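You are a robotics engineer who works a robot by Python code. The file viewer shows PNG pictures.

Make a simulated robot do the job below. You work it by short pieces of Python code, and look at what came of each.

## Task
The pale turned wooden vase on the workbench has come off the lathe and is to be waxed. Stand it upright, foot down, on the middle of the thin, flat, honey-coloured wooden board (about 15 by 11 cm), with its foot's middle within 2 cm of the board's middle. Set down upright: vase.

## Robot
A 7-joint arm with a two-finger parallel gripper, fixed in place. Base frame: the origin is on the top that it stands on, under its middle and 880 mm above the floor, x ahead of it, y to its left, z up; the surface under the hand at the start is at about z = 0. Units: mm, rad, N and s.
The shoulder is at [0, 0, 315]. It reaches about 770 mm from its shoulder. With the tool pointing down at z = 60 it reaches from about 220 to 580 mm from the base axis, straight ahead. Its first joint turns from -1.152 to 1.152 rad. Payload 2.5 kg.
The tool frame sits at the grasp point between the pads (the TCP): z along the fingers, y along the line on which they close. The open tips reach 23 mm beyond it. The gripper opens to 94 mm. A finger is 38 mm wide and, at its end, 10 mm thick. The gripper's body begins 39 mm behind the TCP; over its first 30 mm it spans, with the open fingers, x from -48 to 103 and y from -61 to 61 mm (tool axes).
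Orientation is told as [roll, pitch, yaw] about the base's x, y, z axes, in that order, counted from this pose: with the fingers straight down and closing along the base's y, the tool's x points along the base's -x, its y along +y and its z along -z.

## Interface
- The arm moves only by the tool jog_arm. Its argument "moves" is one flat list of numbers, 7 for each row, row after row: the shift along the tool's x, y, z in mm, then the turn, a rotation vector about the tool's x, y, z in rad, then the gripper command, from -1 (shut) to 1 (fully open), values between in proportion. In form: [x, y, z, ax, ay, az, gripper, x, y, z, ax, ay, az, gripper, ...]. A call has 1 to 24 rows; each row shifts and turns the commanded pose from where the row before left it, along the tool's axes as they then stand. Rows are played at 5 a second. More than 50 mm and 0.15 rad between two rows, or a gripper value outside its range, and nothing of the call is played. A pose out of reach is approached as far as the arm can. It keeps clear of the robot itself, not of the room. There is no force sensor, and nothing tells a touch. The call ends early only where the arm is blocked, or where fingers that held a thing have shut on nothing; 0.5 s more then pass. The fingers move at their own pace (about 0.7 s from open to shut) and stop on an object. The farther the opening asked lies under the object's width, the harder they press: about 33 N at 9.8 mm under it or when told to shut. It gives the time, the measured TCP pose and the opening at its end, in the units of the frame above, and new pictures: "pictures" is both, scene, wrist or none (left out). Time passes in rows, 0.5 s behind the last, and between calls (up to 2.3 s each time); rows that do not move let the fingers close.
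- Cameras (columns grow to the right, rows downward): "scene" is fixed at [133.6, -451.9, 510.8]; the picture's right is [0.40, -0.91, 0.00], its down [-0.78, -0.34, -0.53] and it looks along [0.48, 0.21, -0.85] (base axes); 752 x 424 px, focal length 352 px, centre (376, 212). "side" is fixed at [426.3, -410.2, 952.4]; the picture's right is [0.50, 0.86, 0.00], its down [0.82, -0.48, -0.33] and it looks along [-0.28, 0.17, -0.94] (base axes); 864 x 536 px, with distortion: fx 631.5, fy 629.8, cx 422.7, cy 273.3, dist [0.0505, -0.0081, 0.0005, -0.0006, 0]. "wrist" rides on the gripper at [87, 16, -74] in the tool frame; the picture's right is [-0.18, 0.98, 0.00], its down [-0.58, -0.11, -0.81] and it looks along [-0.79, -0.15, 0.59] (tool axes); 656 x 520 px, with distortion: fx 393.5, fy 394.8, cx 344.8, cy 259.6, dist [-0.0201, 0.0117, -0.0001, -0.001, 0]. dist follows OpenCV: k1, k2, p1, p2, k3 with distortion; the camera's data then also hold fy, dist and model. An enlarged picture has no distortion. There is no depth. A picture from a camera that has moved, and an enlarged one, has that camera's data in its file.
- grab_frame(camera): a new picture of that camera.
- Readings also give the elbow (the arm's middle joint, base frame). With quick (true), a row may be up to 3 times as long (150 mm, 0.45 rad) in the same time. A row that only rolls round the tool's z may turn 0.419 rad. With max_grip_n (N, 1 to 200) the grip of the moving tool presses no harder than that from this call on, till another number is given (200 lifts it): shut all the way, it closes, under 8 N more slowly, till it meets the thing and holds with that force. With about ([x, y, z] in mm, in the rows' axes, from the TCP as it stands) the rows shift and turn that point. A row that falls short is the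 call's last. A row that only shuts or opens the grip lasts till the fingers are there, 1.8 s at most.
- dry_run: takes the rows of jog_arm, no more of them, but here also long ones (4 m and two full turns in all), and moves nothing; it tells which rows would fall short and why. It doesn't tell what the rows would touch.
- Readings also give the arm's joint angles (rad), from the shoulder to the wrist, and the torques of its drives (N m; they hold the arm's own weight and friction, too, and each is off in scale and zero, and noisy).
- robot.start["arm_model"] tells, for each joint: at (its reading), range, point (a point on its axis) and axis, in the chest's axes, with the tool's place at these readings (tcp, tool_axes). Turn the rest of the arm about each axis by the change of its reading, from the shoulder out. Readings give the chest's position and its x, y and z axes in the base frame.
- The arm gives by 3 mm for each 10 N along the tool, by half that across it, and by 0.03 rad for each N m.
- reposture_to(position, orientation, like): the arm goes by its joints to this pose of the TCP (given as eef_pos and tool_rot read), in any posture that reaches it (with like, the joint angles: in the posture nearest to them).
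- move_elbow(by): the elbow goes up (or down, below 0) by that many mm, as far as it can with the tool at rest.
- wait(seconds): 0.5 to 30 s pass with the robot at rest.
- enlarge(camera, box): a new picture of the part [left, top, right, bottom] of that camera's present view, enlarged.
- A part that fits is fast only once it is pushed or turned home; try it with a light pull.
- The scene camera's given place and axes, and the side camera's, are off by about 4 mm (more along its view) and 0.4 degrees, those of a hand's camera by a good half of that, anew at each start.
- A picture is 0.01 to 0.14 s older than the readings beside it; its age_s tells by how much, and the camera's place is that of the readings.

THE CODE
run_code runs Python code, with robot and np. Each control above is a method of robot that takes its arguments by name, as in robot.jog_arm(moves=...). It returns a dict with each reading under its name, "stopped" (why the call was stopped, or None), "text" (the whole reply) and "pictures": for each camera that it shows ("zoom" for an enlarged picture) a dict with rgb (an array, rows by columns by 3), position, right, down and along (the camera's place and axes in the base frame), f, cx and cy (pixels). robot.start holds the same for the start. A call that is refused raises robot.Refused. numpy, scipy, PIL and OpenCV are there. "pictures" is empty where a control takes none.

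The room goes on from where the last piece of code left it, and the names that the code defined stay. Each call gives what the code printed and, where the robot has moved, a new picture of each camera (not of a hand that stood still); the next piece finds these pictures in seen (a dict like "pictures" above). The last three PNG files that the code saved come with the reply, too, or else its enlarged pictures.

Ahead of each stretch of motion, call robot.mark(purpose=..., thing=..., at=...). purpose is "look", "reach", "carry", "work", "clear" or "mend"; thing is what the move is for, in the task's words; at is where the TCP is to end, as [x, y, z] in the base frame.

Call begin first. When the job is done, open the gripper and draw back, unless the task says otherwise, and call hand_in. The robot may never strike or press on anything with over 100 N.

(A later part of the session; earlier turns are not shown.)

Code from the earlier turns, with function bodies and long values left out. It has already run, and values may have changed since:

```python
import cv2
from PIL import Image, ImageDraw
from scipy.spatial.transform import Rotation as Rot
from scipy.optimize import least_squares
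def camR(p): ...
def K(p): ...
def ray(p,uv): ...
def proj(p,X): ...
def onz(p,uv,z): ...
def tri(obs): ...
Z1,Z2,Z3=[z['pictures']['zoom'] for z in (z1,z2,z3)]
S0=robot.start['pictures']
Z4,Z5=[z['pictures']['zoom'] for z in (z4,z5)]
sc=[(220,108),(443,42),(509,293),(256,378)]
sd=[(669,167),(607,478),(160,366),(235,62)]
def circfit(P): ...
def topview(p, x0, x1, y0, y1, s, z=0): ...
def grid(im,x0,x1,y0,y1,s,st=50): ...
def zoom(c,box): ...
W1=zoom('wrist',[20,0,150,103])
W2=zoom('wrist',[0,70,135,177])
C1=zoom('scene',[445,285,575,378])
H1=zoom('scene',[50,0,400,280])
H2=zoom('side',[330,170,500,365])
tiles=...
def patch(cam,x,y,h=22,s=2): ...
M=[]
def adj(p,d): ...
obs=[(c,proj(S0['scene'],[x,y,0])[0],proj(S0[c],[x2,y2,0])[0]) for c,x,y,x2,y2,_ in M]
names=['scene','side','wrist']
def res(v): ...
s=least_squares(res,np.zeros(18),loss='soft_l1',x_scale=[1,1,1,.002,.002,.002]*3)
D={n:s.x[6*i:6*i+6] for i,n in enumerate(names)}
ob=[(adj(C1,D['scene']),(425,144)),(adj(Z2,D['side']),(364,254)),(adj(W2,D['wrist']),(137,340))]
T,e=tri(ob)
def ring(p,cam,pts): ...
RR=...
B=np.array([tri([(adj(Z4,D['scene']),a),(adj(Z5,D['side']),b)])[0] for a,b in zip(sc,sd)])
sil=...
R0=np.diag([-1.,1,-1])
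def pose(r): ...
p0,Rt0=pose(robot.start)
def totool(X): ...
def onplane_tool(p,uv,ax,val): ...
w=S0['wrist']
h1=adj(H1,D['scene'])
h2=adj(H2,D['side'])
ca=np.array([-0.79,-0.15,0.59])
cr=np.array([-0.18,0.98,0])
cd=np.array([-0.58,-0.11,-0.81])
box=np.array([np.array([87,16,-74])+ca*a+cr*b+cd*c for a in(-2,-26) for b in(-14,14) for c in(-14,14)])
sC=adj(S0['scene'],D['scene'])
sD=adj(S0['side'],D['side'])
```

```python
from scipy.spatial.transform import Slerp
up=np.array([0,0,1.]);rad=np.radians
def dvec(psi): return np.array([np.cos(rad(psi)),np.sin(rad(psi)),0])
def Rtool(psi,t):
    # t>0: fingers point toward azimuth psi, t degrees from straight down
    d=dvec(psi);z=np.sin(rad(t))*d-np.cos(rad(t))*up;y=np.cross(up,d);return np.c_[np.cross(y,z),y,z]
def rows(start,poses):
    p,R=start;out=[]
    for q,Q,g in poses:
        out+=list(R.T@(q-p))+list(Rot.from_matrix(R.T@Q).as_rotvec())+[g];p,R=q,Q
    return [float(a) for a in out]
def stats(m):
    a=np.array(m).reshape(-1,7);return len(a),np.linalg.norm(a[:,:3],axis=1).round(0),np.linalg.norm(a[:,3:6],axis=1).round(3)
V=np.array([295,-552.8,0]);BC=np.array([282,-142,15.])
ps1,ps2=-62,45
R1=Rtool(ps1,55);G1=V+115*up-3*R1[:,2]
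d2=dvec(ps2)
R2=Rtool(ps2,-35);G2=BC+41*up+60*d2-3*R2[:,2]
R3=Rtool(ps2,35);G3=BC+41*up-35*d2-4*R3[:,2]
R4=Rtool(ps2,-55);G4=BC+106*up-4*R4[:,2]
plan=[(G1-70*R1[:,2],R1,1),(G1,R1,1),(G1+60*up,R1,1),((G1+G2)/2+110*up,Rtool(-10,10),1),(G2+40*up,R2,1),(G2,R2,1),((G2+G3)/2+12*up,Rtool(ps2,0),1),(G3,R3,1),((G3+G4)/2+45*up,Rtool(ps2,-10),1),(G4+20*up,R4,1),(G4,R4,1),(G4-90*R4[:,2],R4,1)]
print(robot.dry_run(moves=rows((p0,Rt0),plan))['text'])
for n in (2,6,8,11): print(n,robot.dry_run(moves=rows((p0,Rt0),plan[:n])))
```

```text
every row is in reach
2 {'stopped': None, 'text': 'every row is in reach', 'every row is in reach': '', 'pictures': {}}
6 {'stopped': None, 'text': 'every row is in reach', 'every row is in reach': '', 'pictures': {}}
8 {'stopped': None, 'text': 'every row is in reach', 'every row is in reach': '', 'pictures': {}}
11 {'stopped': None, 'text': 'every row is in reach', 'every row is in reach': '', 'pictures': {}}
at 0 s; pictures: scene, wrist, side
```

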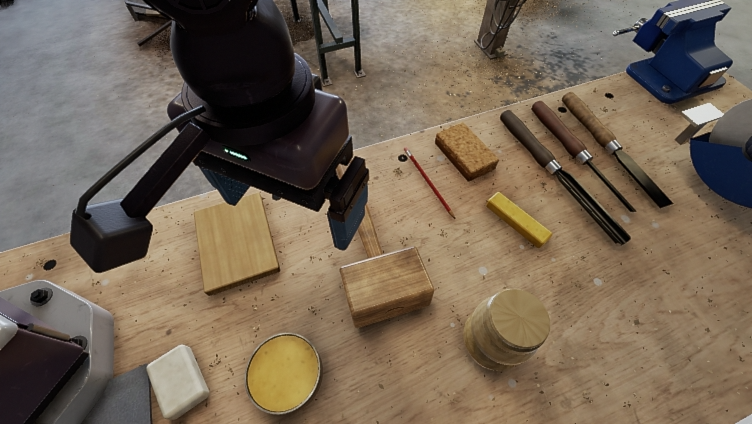

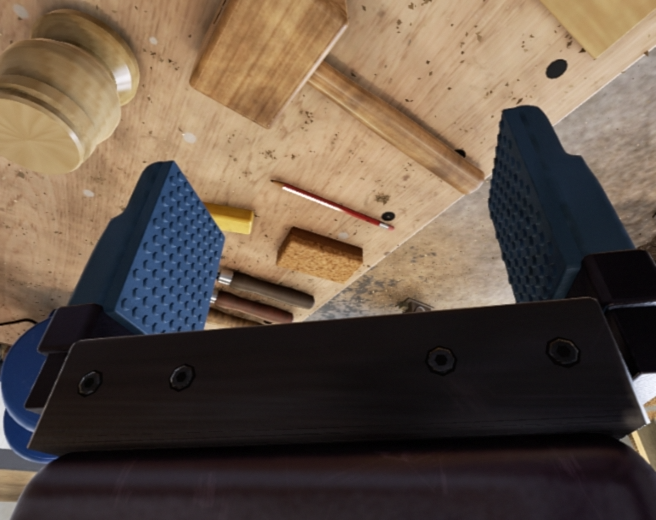

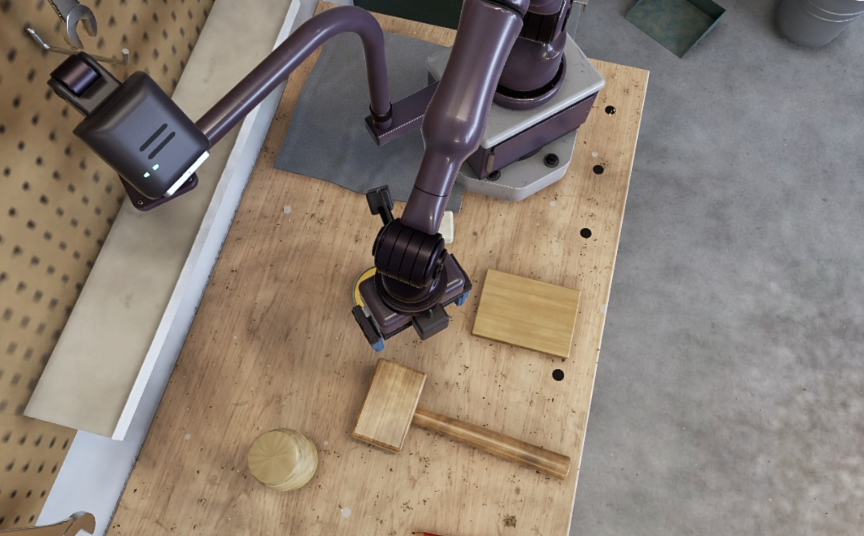

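```python
def ease(n,a=0.25):
    t=np.linspace(0,1,2001);v=np.minimum(1,np.minimum(t,1-t)/a);c=np.cumsum(v);c=(c-c[0])/(c[-1]-c[0])
    return np.interp(np.arange(1,n+1)/n,t,c)
def bez(P,s):
    P=[np.array(p,float) for p in P]
    while len(P)>1:P=[a+(b-a)*s for a,b in zip(P,P[1:])]
    return P[0]
az=lambda p:np.degrees(np.arctan2(p[1],p[0]))
Rz=lambda a:Rot.from_rotvec([0,0,rad(a)]).as_matrix()
P1=G1-65*R1[:,2]
path=[]
for s in ease(14,0.2):
    q=bez([p0,P1-70*R1[:,2],P1],s)
    a=az(q)+(ps1-az(P1))*s
    path.append((q,Rtool(a,55*s)@Rz(az(p0)*(1-s)),1))
print(Rot.from_matrix((Rtool(az(p0),0)@Rz(az(p0))).T@Rt0).magnitude())
m=rows((p0,Rt0),path);print(stats(m));t=robot.dry_run(moves=m)['text'];print(t)
assert t=='every row is in reach' and stats(m)[2].max()<0.15
robot.mark(purpose='reach',thing='vase',at=G1.tolist())
r=robot.jog_arm(moves=m);print(r['text']);cmd=path[-1][:2];print(cmd[0],Rot.from_matrix(pose(r)[1].T@cmd[1]).as_rotvec())
```

```text
0.0014142135329102854
(14, array([ 5., 15., 23., 25., 23., 22., 20., 19., 18., 16., 15., 12.,  7.,
        2.]), array([0.025, 0.078, 0.126, 0.138, 0.134, 0.131, 0.128, 0.125, 0.123,
       0.121, 0.12 , 0.105, 0.063, 0.021]))
every row is in reach
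t: 3.3
eef_pos: [268.3, -504.8, 154.6]
tool_rot: [0.004, -0.956, -1.081]
width: 94.1
joint angles: [1.079, 0.862, -0.005, 1.703, -0.017, -0.38, 0.019]
joint torques: [-1.2, -11.51, -1.6, -4.05, 0.13, -0.78, 0.04]
elbow: [117.9, -218.7, 489.6]
joints allow a turn about the tool's z of: [2.967, -5.236]
chest position: [0.7, -0.5, 314.6]
chest axes: [[1.0, 0.0, 0.0], [0.0, 1.0, 0.0], [0.0, 0.0, 1.0]]
[ 268.84933585 -503.61775385  154.00319767] [ 0.0049032  -0.00393235  0.00062722]
at 3 s; pictures: scene, wrist, side
```

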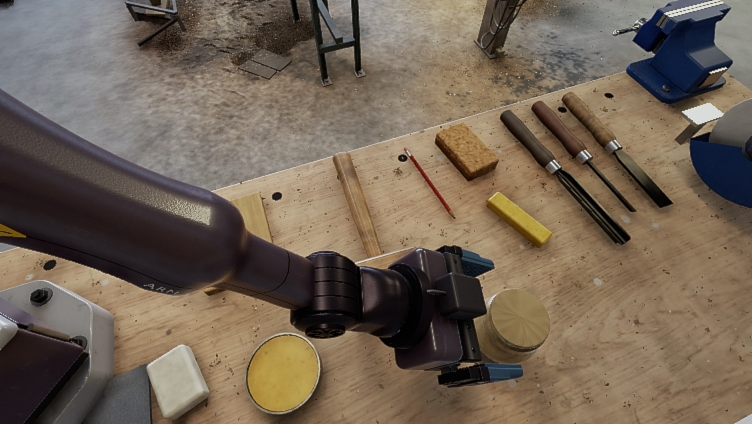

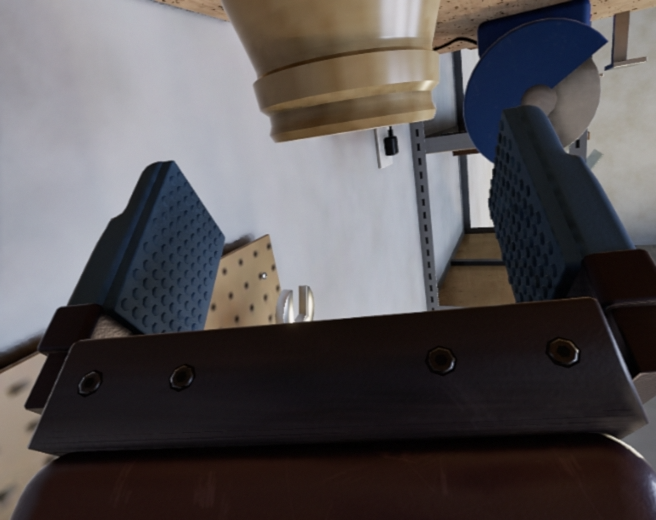

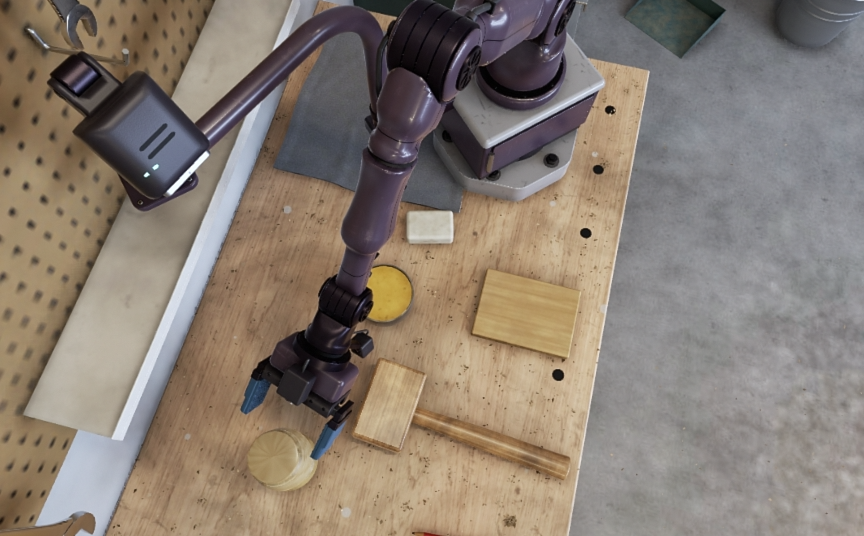

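```python
W3=zoom('wrist',[210,0,460,160])
pc,Rc=pose(r)
print('cam in tool',Rc.T@(W3['position']-pc),(camR(W3)@Rc).round(3))
def silrz(p,uv,c,a=up):
    o,v=ray(p,uv);n=np.cross(a,v);n/=np.linalg.norm(n)
    t=np.linalg.lstsq(np.c_[v,-a],c-o,rcond=None)[0]
    return round(float(t[1]),1),round(float((o-c)@n),1)
w=seen['wrist']
print([silrz(w,u,V) for u in [(222,2),(240,40),(257,76),(254,84),(260,110),(270,120),(271,136),(277,141)]])
print([silrz(w,u,V) for u in [(441,2),(437,25),(433,49),(437,54),(439,82),(431,93),(436,110),(432,118)]])
im=W3['rgb'].copy()
th=np.linspace(0,2*np.pi,90)
for z,rr in[(126,31),(123.5,32.9),(116.5,35.4),(106.5,36),(90,36)]:
    for u in proj(W3,V+np.c_[rr*np.cos(th),rr*np.sin(th),0*th+z]): cv2.circle(im,tuple(int(a) for a in u),1,(255,0,0),-1)
Image.fromarray(im).save('a.png')
C2=zoom('scene',[420,235,580,400]);Image.fromarray(C2['rgb']).save('b.png')
D2=zoom('side',[220,350,380,500]);Image.fromarray(D2['rgb']).save('c.png')
for n,p in(('scene',C2),('side',D2)):
    print(n,proj(adj(p,D[n]),np.array([[x,y,23] for y in(-49,49) for x in(-19,19)])@Rc.T+pc).round(0))
```

```text
cam in tool [ 86.96492763  16.54568657 -73.16851521] [[-0.184  0.983  0.001]
 [-0.581 -0.108 -0.807]
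 [-0.793 -0.149  0.591]]
[(77.1, -38.7), (89.3, -35.3), (101.6, -31.9), (104.2, -33.6), (113.4, -33.3), (117.5, -30.4), (123.3, -31.2), (125.5, -29.3)]
[(88.8, 38.6), (95.5, 36.6), (102.8, 34.6), (104.7, 35.9), (114.1, 35.8), (117.3, 32.7), (123.5, 34.0), (126.2, 32.3)]
scene [[429. 328.]
 [346. 346.]
 [360.  77.]
 [293. 109.]]
side [[240. 235.]
 [299. 191.]
 [474. 388.]
 [524. 337.]]
at 3 s; pictures: a.png, b.png, c.png
```

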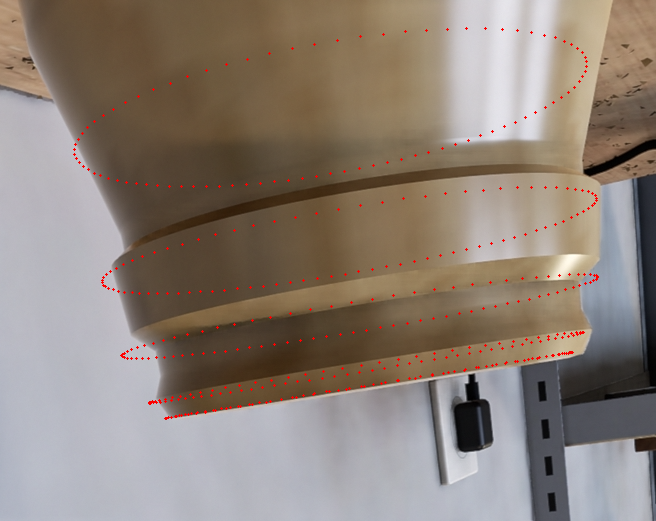

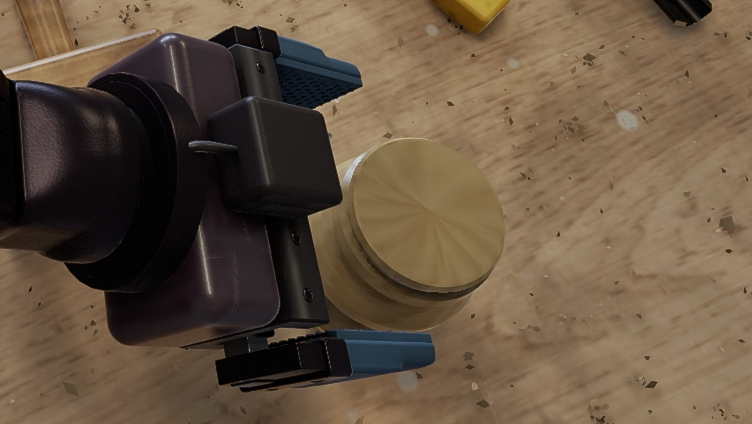

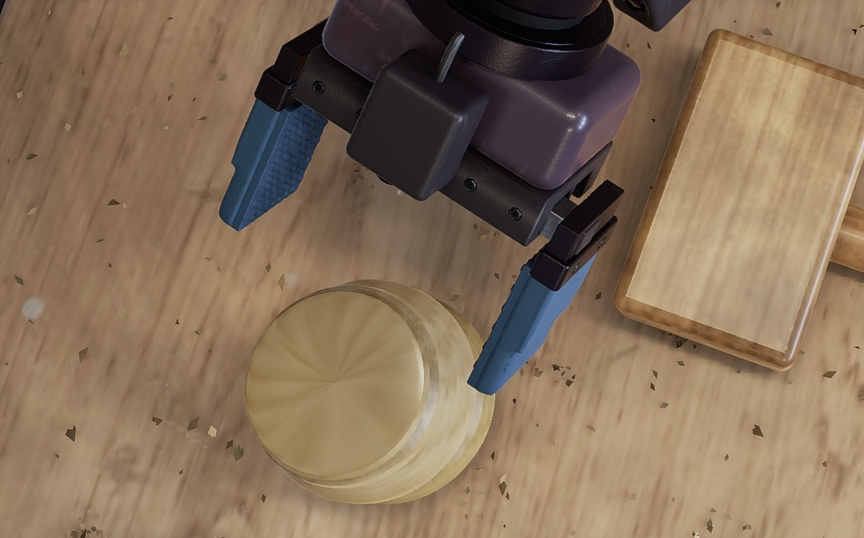

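```python
V1=V+2.7*R1[:,1]
G1=V1+120*up-1*R1[:,2]
path=[(bez([cmd[0],G1-25*R1[:,2],G1],s),R1,1) for s in ease(5,0.35)]
path+=[(G1,R1,1),(G1,R1,-1),(G1,R1,-1)]
m=rows(cmd,path);print(stats(m))
robot.mark(purpose='reach',thing='vase',at=G1.tolist())
r=robot.jog_arm(moves=m);print(r['text']);cmd=path[-1][:2];print(cmd[0],Rot.from_matrix(pose(r)[1].T@cmd[1]).as_rotvec())
```

```text
(8, array([ 7., 19., 20., 14.,  4.,  0.,  0.,  0.]), array([0., 0., 0., 0., 0., 0., 0., 0.]))
t: 5.6
eef_pos: [296.8, -552.0, 120.2]
tool_rot: [0.002, -0.963, -1.08]
width: 69.3
joint angles: [0.984, 1.077, -0.141, 1.395, -0.168, -0.295, 0.279]
joint torques: [-0.78, -12.63, -2.07, -4.68, 0.18, -0.63, 0.04]
elbow: [150.2, -233.8, 434.3]
joints allow a turn about the tool's z of: [3.142, -5.411]
chest position: [0.7, -0.5, 314.6]
chest axes: [[1.0, 0.0, 0.0], [0.0, 1.0, 0.0], [0.0, 0.0, 1.0]]
[ 296.99938991 -550.80915845  120.57357644] [0.00372546 0.00306771 0.00120731]
at 6 s; pictures: scene, wrist, side
```

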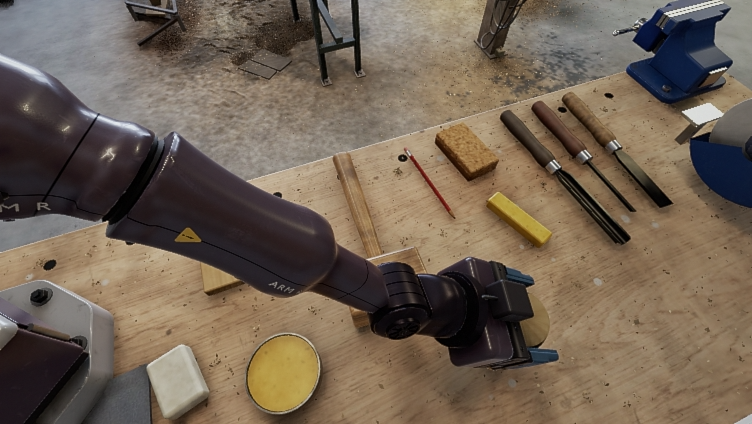

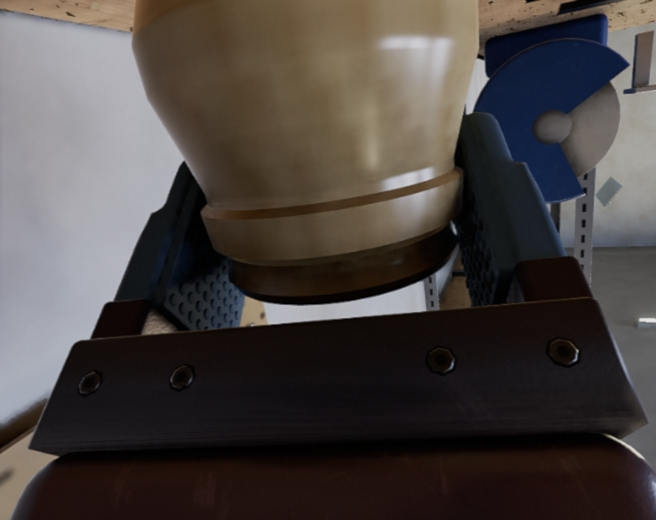

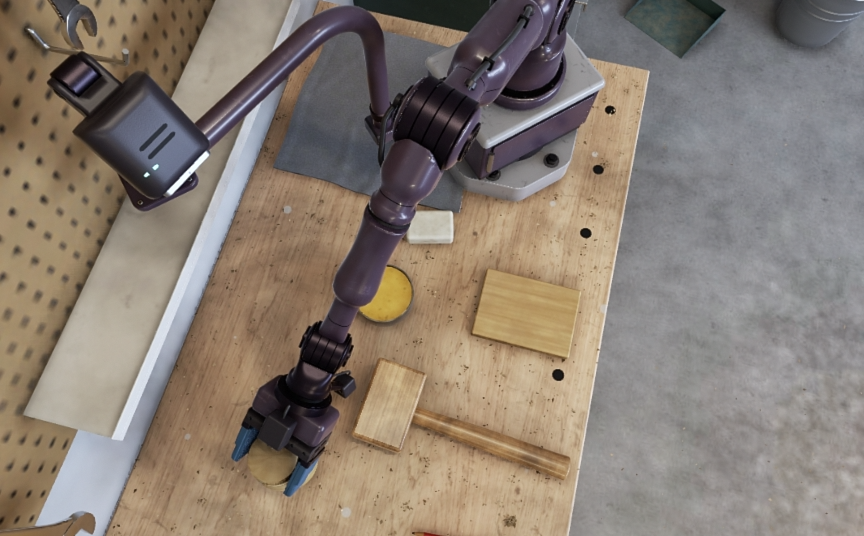

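```python
pg,Rg=pose(r);Wg1=seen['wrist']
a_t=Rg.T@up;m_t=Rg.T@(V1-pg);m_t[1]=-a_t[1]*110;print(a_t,m_t)
prof=[(0,28),(14,38.5),(24,40),(33,27),(42.5,29.6),(62,38.4),(69,40.6),(77,40),(89,37),(102,33.2),(104.4,34.7),(113.8,34.7),(117.4,31.5),(123.4,32.7),(125.8,31)]
def vasepts(m,a,prof=prof,n=36):
    e1=np.cross(a,[0.3,0.9,0.1]);e1/=np.linalg.norm(e1);e2=np.cross(a,e1);th=np.linspace(0,2*np.pi,n,endpoint=False)
    return np.vstack([m+a*s+rr*(np.outer(np.cos(th),e1)+np.outer(np.sin(th),e2)) for s,rr in prof])
vp=vasepts(m_t,a_t)
sm=lambda s,a,b:(lambda u:u*u*(3-2*u))(np.clip((s-a)/(b-a),0,1))
def ramp(s,a,b,k=0.2):
    t=np.linspace(0,1,501);v=np.minimum(1,np.minimum(t,1-t)/k);c=np.cumsum(v);c=(c-c[0])/(c[-1]-c[0]);return np.interp((s-a)/(b-a),t,c)
G2=BC+41*up+63*d2
P2=G2+25*up
N=24;path=[]
for i,s in enumerate(ease(N,0.2)):
    u=(i+1)/N
    q=bez([G1,G1+135*up,P2+110*up,P2],s)
    t=55-90*ramp(u,0.04,0.97,0.15)
    psi=ps1+(ps2-ps1)*ramp(u,0.15,1.0,0.2)
    path.append((q,Rtool(psi,t),-1))
mal=np.array([[292,-326],[364,-411],[312,-459],[238,-374]],np.float32)
for q,Q,g in path:
    X=np.vstack([vp,box])@Q.T+q
    dm=min(np.hypot(max(0,-cv2.pointPolygonTest(mal,(float(x[0]),float(x[1])),True)),max(0,x[2]-57)) for x in X)
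    print(q.round(0),round(X[:,2].min(),1),round(dm))
m=rows(cmd,path);print(stats(m));print(robot.dry_run(moves=m)['text'])
```

```text
[-0.82090844  0.00114212 -0.57105869] [98.75151163 -0.12563308 68.53014345]
[ 297. -551.  123.] 2.5 20
[ 297. -550.  129.] 8.5 27
[ 297. -548.  139.] 17.4 41
[ 298. -541.  151.] 28.8 35
[ 298. -528.  165.] 41.6 20
[ 300. -509.  177.] 53.4 10
[ 301. -485.  185.] 63.2 10
[ 303. -457.  192.] 71.3 15
[ 305. -427.  195.] 77.6 21
[ 307. -394.  197.] 82.4 25
[ 309. -359.  196.] 85.7 32
[ 312. -324.  193.] 87.7 43
[ 314. -289.  188.] 88.3 60
[ 316. -254.  181.] 87.5 79
[ 318. -221.  172.] 84.5 97
[ 320. -190.  162.] 80.4 112
[ 322. -163.  150.] 75.4 125
[ 324. -139.  137.] 69.6 134
[ 325. -120.  123.] 63.1 139
[ 326. -107.  108.] 56.7 139
[ 326. -101.   97.] 51.3 136
[327. -98.  88.] 46.7 132
[327. -97.  83.] 42.5 130
[327. -97.  81.] 40.8 129
(24, array([ 2.,  6., 10., 14., 19., 22., 25., 28., 31., 33., 35., 35., 36.,
       35., 34., 32., 30., 27., 24., 19., 13.,  9.,  5.,  2.]), array([0.   , 0.014, 0.039, 0.063, 0.086, 0.099, 0.116, 0.136, 0.141,
       0.141, 0.141, 0.141, 0.141, 0.141, 0.141, 0.141, 0.141, 0.141,
       0.141, 0.141, 0.119, 0.082, 0.046, 0.013]))
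every row is in reach
at 6 s; pictures: scene, wrist, side
```

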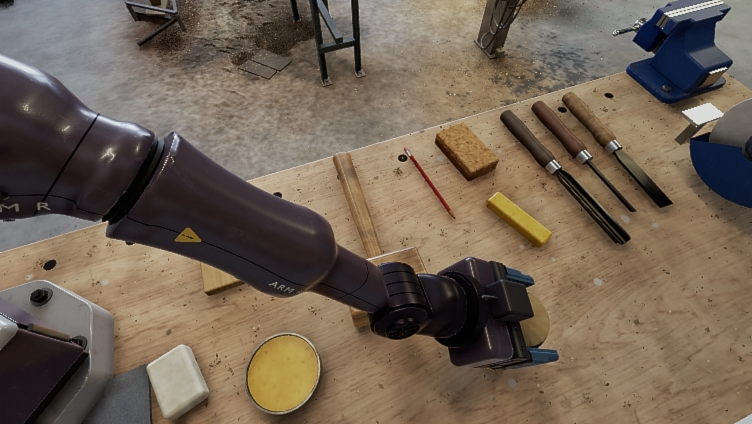

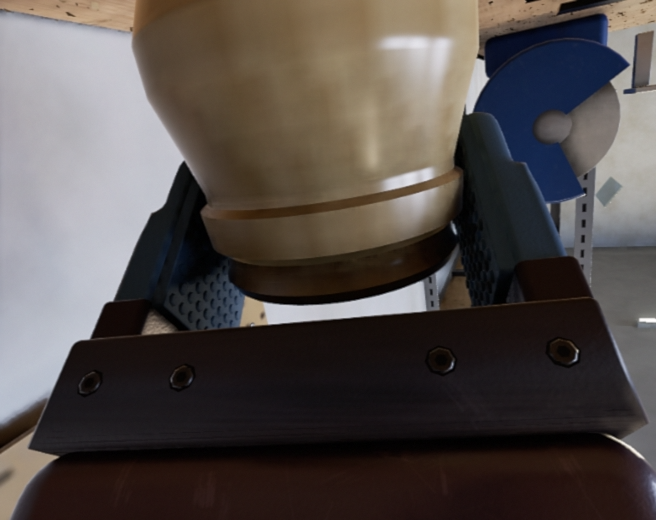

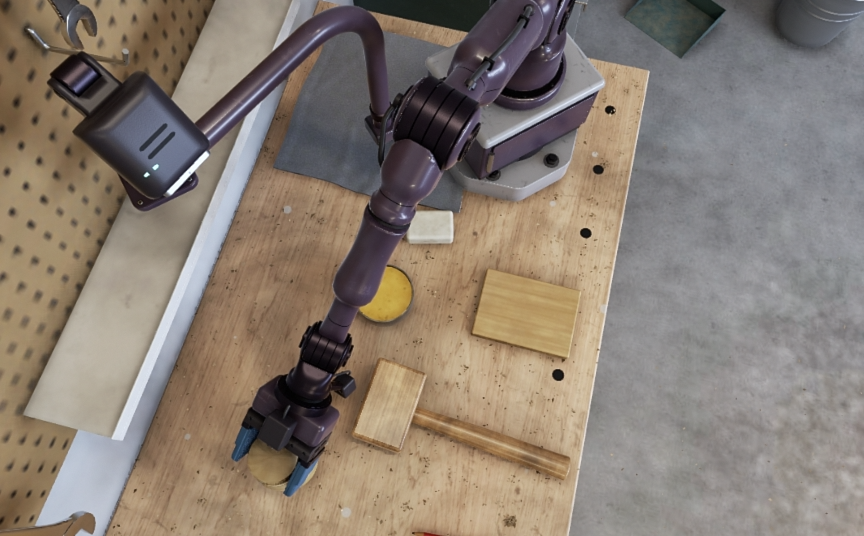

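```python
P2=G2+90*up
path=[]
for i,s in enumerate(ease(N,0.2)):
    u=(i+1)/N
    q=bez([G1,G1+190*up,P2+75*up,P2],s)
    path.append((q,Rtool(ps1+(ps2-ps1)*ramp(u,0.15,1.0,0.2),55-90*ramp(u,0.04,0.97,0.15)),-1))
dd=[]
for q,Q,g in path:
    X=np.vstack([vp,box])@Q.T+q
    dd.append(round(min(np.hypot(max(0,-cv2.pointPolygonTest(mal,(float(x[0]),float(x[1])),True)),max(0,x[2]-57)) for x in X)))
print(dd);m=rows(cmd,path);t=robot.dry_run(moves=m)['text']
assert min(dd[2:])>22 and t=='every row is in reach'
robot.mark(purpose='carry',thing='vase',at=G2.tolist())
r=robot.jog_arm(moves=m);print(r['text']);cmd=path[-1][:2];print(cmd[0],Rot.from_matrix(pose(r)[1].T@cmd[1]).as_rotvec())
```

```text
[20, 30, 46, 36, 29, 29, 37, 46, 55, 62, 69, 79, 92, 108, 123, 136, 148, 156, 160, 160, 157, 153, 150, 148]
t: 10.8
eef_pos: [326.2, -97.8, 146.1]
tool_rot: [0.005, 0.612, 0.79]
width: 69.3
joint angles: [0.134, 0.703, 0.077, 1.881, -0.572, 1.075, -0.442]
joint torques: [-0.73, -9.74, -1.54, -3.08, -0.3, 0.99, -0.02]
elbow: [215.4, -26.9, 527.5]
joints allow a turn about the tool's z of: [4.712, -2.967]
chest position: [0.7, -0.5, 314.6]
chest axes: [[1.0, 0.0, 0.0], [0.0, 1.0, 0.0], [0.0, 0.0, 1.0]]
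[326.54772721 -97.45227279 146.        ] [ 0.00235835 -0.00114418  0.00376526]
at 11 s; pictures: scene, wrist, side
```

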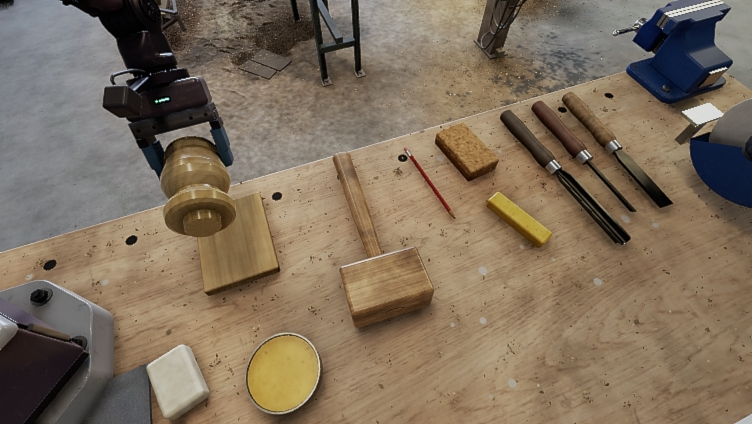

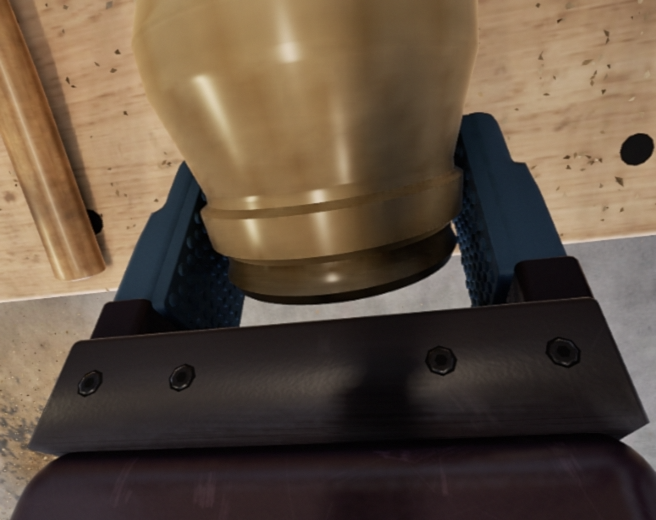

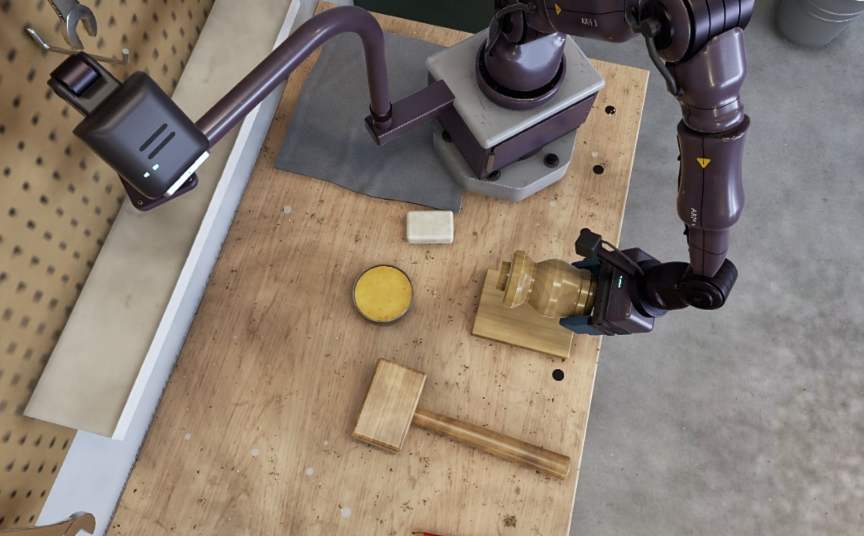

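```python
C3=zoom('scene',[135,125,265,245]);C4=zoom('scene',[155,178,245,242]);D3=zoom('side',[480,235,620,345])
```

```text
at 11 s; pictures: 040_zoom.png, 041_zoom.png, 042_zoom.png
```

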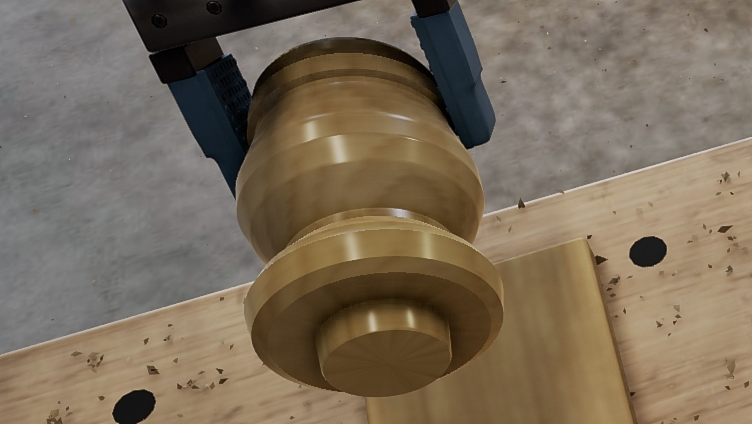

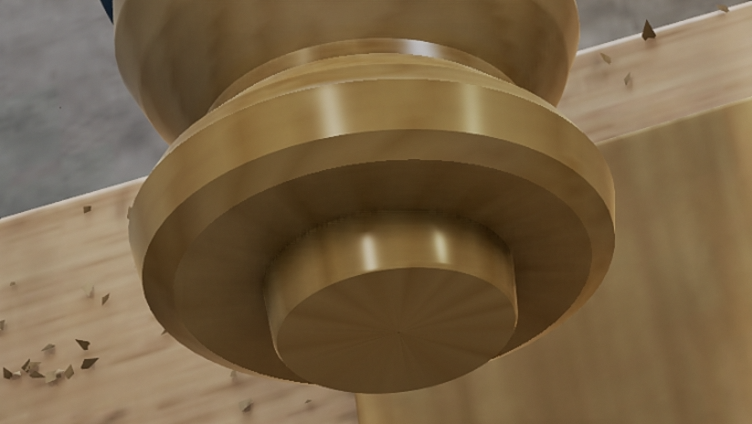

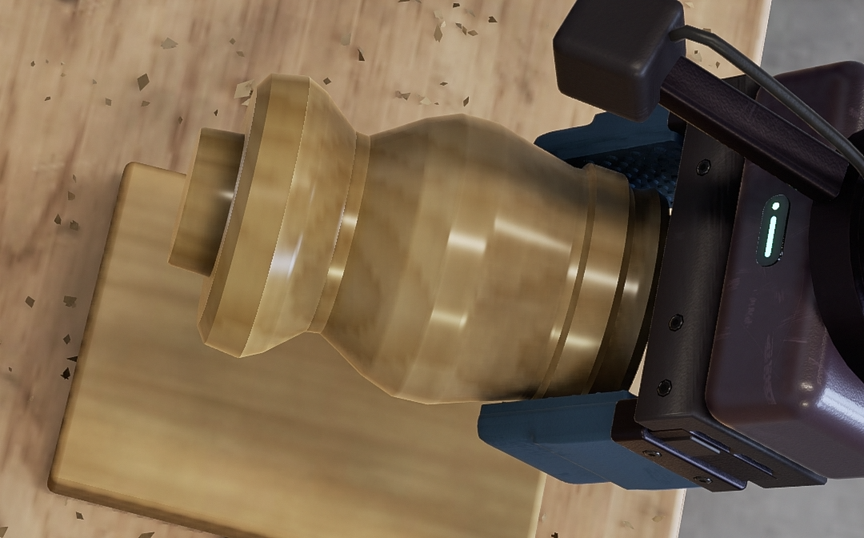

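```python
pc,Rc=pose(r)
mw=Rc@m_t+pc;aw=Rc@a_t;print(mw,aw)
prof=[(0,19.7),(11,19.7),(11,34),(14,38.5),(24,40),(39,29),(42.5,29.6),(69,40.6),(77,40),(102,33.2),(104.4,34.7),(113.8,34.7),(123.4,32.7),(125.8,31)]
for n,p,c in(('a',C3,'scene'),('b',D3,'side')):
    im=p['rgb'].copy()
    for u in proj(adj(p,D[c]),vasepts(mw,aw,prof,72)): cv2.circle(im,tuple(int(a) for a in u),1,(255,0,0),-1)
    Image.fromarray(im).save(n+'.png')
print(proj(adj(C4,D['scene']),mw),'seen (397,333)')
print('stub centre',tri([(adj(C4,D['scene']),(397,333)),(adj(D3,D['side']),(185.5,195))]),tri([(C4,(397,333)),(D3,(185.5,195))]))
R5=Rtool(ps2,55.2);print(R5@a_t)
G5=BC-R5@m_t;print(G5)
P5=G5+12*up
path=[(bez([cmd[0],(cmd[0]+P5)/2+14*up,P5+12*up,P5],s),Rtool(ps2,-35+90.2*s),-1) for s in ease(14,0.2)]
vp=vasepts(m_t,a_t,prof)
print([round((vp@Q.T+q)[:,2].min()) for q,Q,g in path])
m=rows(cmd,path);print(stats(m));print(robot.dry_run(moves=rows(cmd,path+[(G5,R5,-1),(G5-80*R5[:,2]+20*up,R5,-1)]))['text'])
```

```text
[ 241.4443401  -183.03100354  146.74151778] [ 0.70505502  0.70914014 -0.00420576]
[[400.81693696 320.41119739]] seen (397,333)
stub centre (array([ 240.01198191, -182.19901362,  143.92821743]), [0.2, 0.2]) (array([ 237.72215772, -180.24424155,  143.89566912]), [0.2, 0.2])
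[-1.10515709e-03  5.10042958e-04  9.99999259e-01]
[ 281.97151869 -141.85080931  135.20080834]
[105, 100, 91, 80, 71, 62, 54, 48, 41, 35, 30, 28, 27, 27]
(14, array([2., 5., 8., 8., 8., 7., 7., 6., 5., 4., 4., 3., 2., 1.]), array([0.025, 0.075, 0.125, 0.141, 0.141, 0.141, 0.141, 0.141, 0.141,
       0.141, 0.141, 0.124, 0.075, 0.025]))
every row is in reach
at 11 s; pictures: scene, wrist, side, a.png, b.png
```

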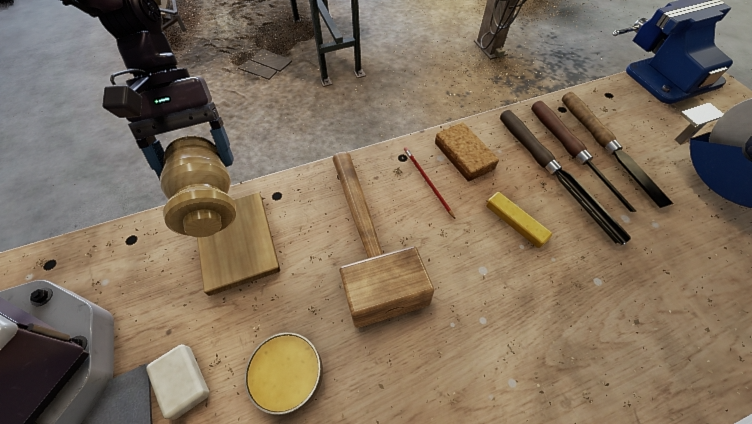

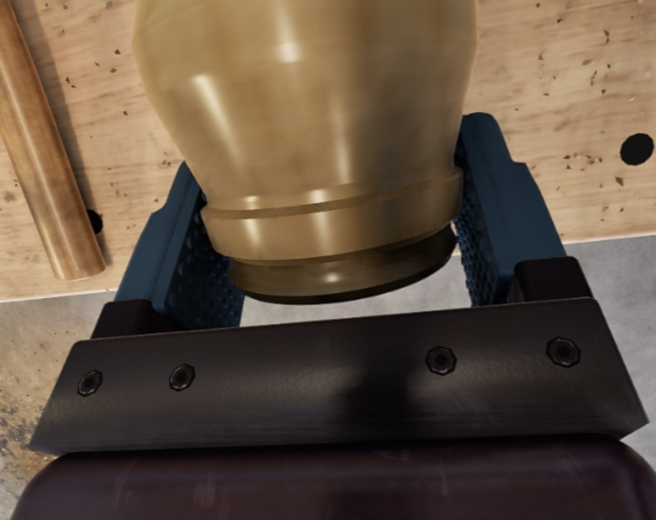

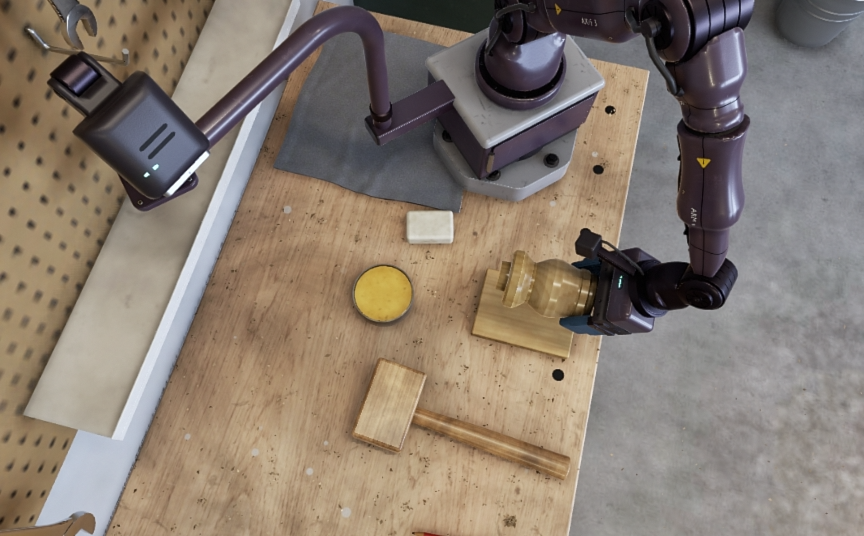

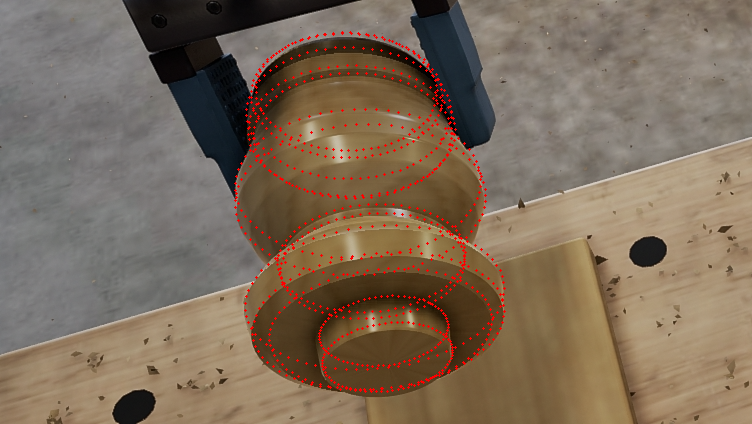

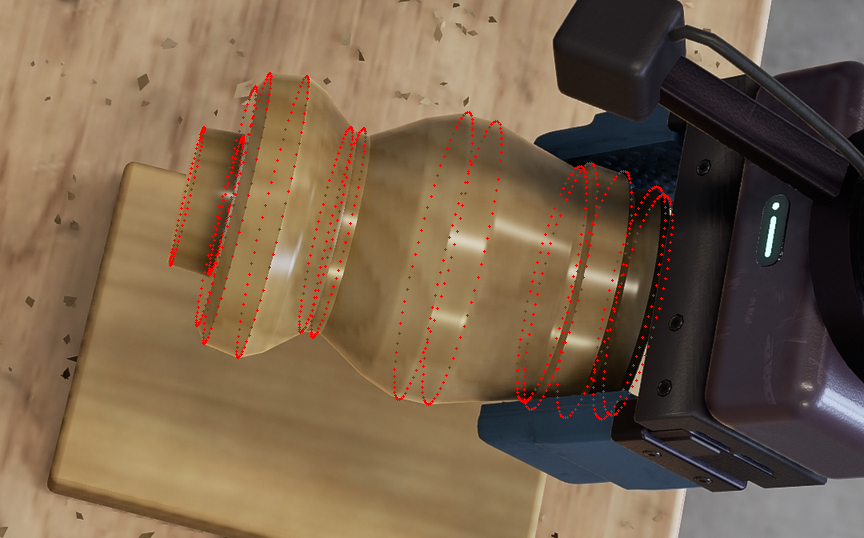

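```python
robot.mark(purpose='mend',thing='vase',at=P5.tolist())
r=robot.jog_arm(moves=m);print(r['text']);cmd=path[-1][:2]
pc,Rc=pose(r);mw=Rc@m_t+pc;aw=Rc@a_t;print(mw,aw)
D4=zoom('side',[460,240,600,370]);im=D4['rgb'].copy()
for u in proj(adj(D4,D['side']),vasepts(mw,aw,[prof[i] for i in(0,4,7,13)],72)): cv2.circle(im,tuple(int(a) for a in u),1,(255,0,0),-1)
Image.fromarray(im).save('a.png')
Wn=robot.grab_frame(camera='wrist')['pictures']['wrist'];im=Wn['rgb'].copy();im[cv2.Canny(Wg1['rgb'],40,90)>0]=(255,0,0);Image.fromarray(im).save('b.png')
```

```text
t: 14.0
eef_pos: [279.8, -142.4, 147.3]
tool_rot: [0.006, -0.959, 0.778]
width: 69.3
joint angles: [1.072, 0.686, 0.159, 2.239, 1.218, 0.92, -2.838]
joint torques: [-1.49, -9.07, 0.02, -1.64, 0.39, 1.23, 0.06]
elbow: [105.7, -183.0, 528.9]
joints allow a turn about the tool's z of: [5.934, -0.175]
chest position: [0.7, -0.5, 314.6]
chest axes: [[1.0, 0.0, 0.0], [0.0, 1.0, 0.0], [0.0, 0.0, 1.0]]
[ 279.15991355 -142.62981436   27.10101968] [0.00445513 0.00118294 0.99998938]
at 14 s; pictures: scene, wrist, side, a.png, b.png
```

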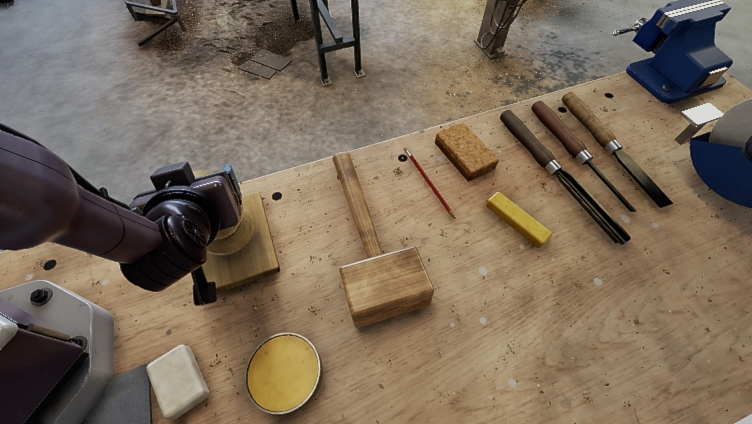

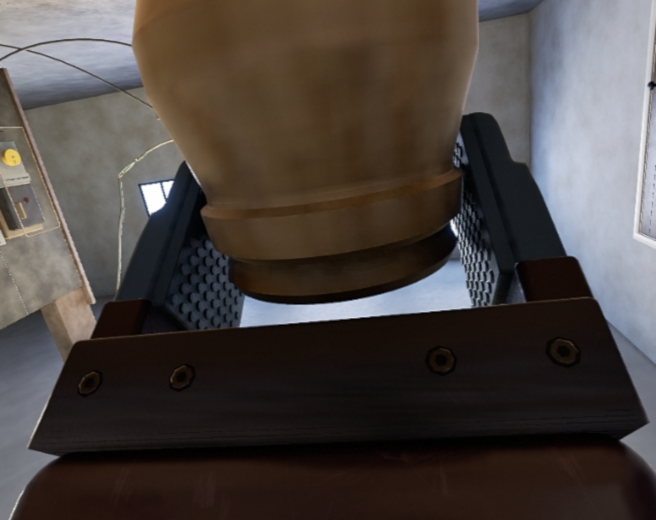

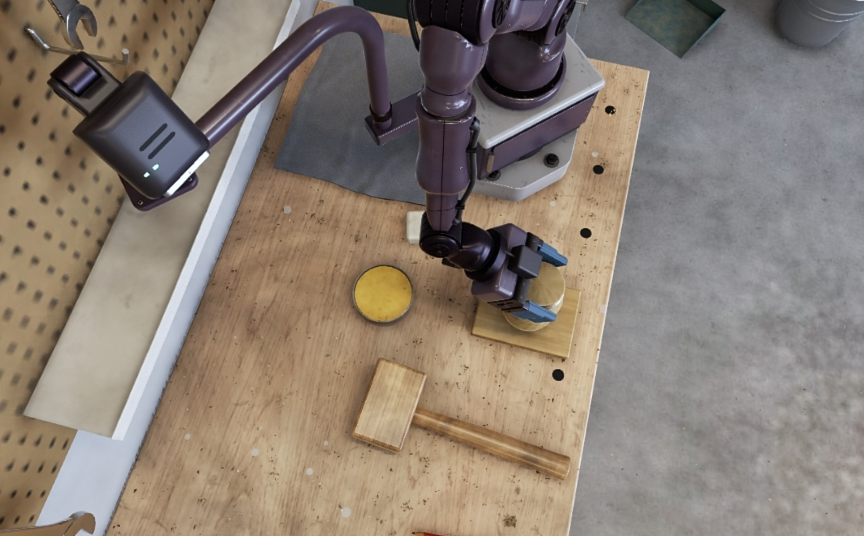

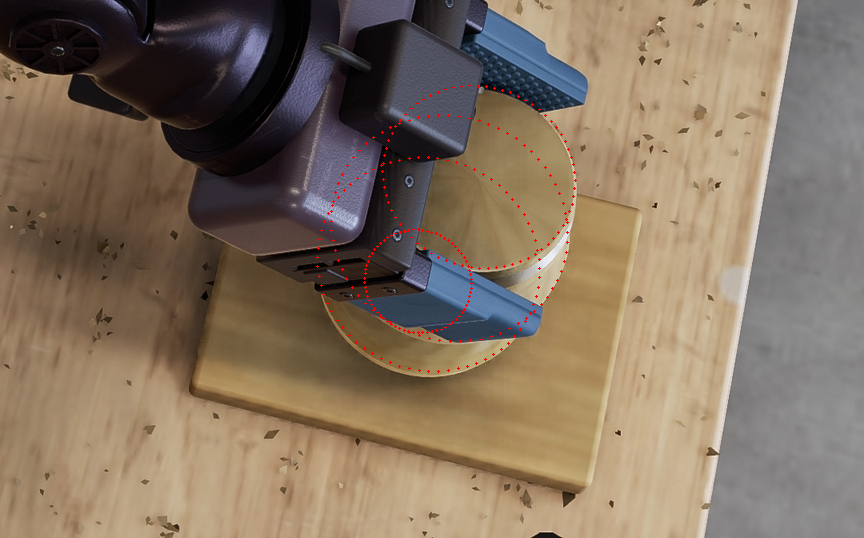

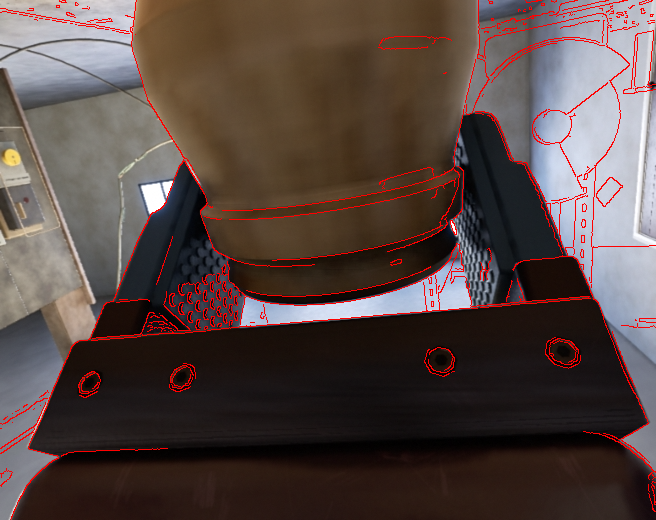

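```python
G5=cmd[0]+np.array([1,0.5,-13.2])
path=[(cmd[0]+(G5-cmd[0])*s,R5,-1) for s in (0.25,0.55,0.76,0.9,1)]
robot.mark(purpose='carry',thing='vase',at=G5.tolist())
r=robot.jog_arm(moves=rows(cmd,path));print(r['text']);cmd=path[-1][:2]
pc,Rc=pose(r);print(G5,Rc@m_t+pc,Rc@a_t)
```

```text
t: 15.2
eef_pos: [281.9, -143.2, 138.9]
tool_rot: [0.009, -0.96, 0.78]
width: 69.3
joint angles: [0.955, 0.71, 0.031, 2.231, 1.283, 0.984, -2.892]
joint torques: [-0.85, -4.56, -1.79, -1.33, 0.35, -0.78, -0.09]
elbow: [126.0, -174.3, 523.7]
joints allow a turn about the tool's z of: [5.934, 0.0]
chest position: [0.7, -0.5, 314.6]
chest axes: [[1.0, 0.0, 0.0001], [0.0, 1.0, 0.0], [-0.0001, 0.0, 1.0]]
[ 282.97151869 -141.35080931  134.00080834] [ 281.20056188 -143.20107673   18.7011307 ] [ 4.95216480e-03 -7.23900419e-04  9.99987476e-01]
at 15 s; pictures: scene, wrist, side
```

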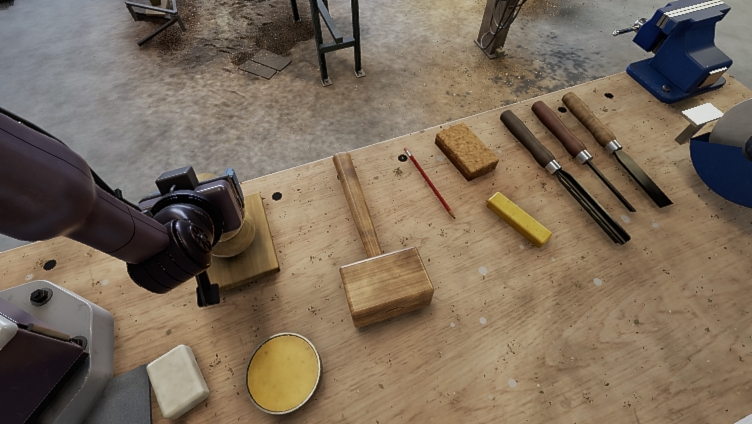

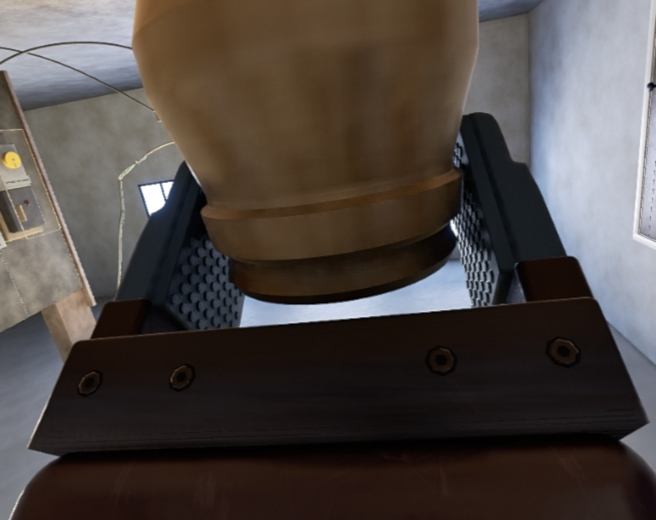

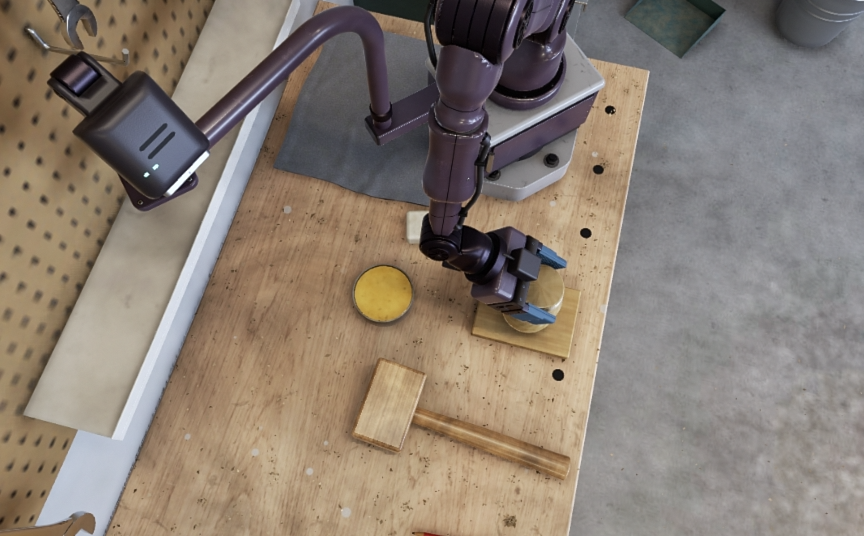

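```python
Q0=cmd[0]+np.array([-0.5,-1,4.0])
E=Q0-45*R5[:,2]+85*up
ret=[(bez([Q0,Q0-25*R5[:,2]+25*up,E],s),R5,1) for s in ease(7,0.3)]
path=[(Q0,R5,-1),(Q0,R5,0.62),(Q0,R5,1)]+ret
m=rows(cmd,path);t=robot.dry_run(moves=m)['text'];print(t)
assert t=='every row is in reach'
robot.mark(purpose='clear',thing='vase',at=E.tolist())
r=robot.jog_arm(moves=m);print(r['text']);cmd=path[-1][:2]
D5=zoom('side',[460,240,600,370]);C5=zoom('scene',[160,165,310,305])
```

```text
every row is in reach
t: 18.0
eef_pos: [255.5, -169.9, 249.3]
tool_rot: [0.007, -0.963, 0.779]
width: 93.6
joint angles: [0.934, 0.354, -0.126, 2.232, 1.049, 1.225, -2.578]
joint torques: [-0.81, -6.63, -1.43, -3.21, 0.59, 0.87, 0.01]
elbow: [73.7, -106.1, 587.5]
joints allow a turn about the tool's z of: [5.585, -0.349]
chest position: [0.7, -0.5, 314.6]
chest axes: [[1.0, 0.0, 0.0], [0.0, 1.0, 0.0], [0.0, 0.0, 1.0]]
at 18 s; pictures: scene, wrist, side, 053_zoom.png, 054_zoom.png
```

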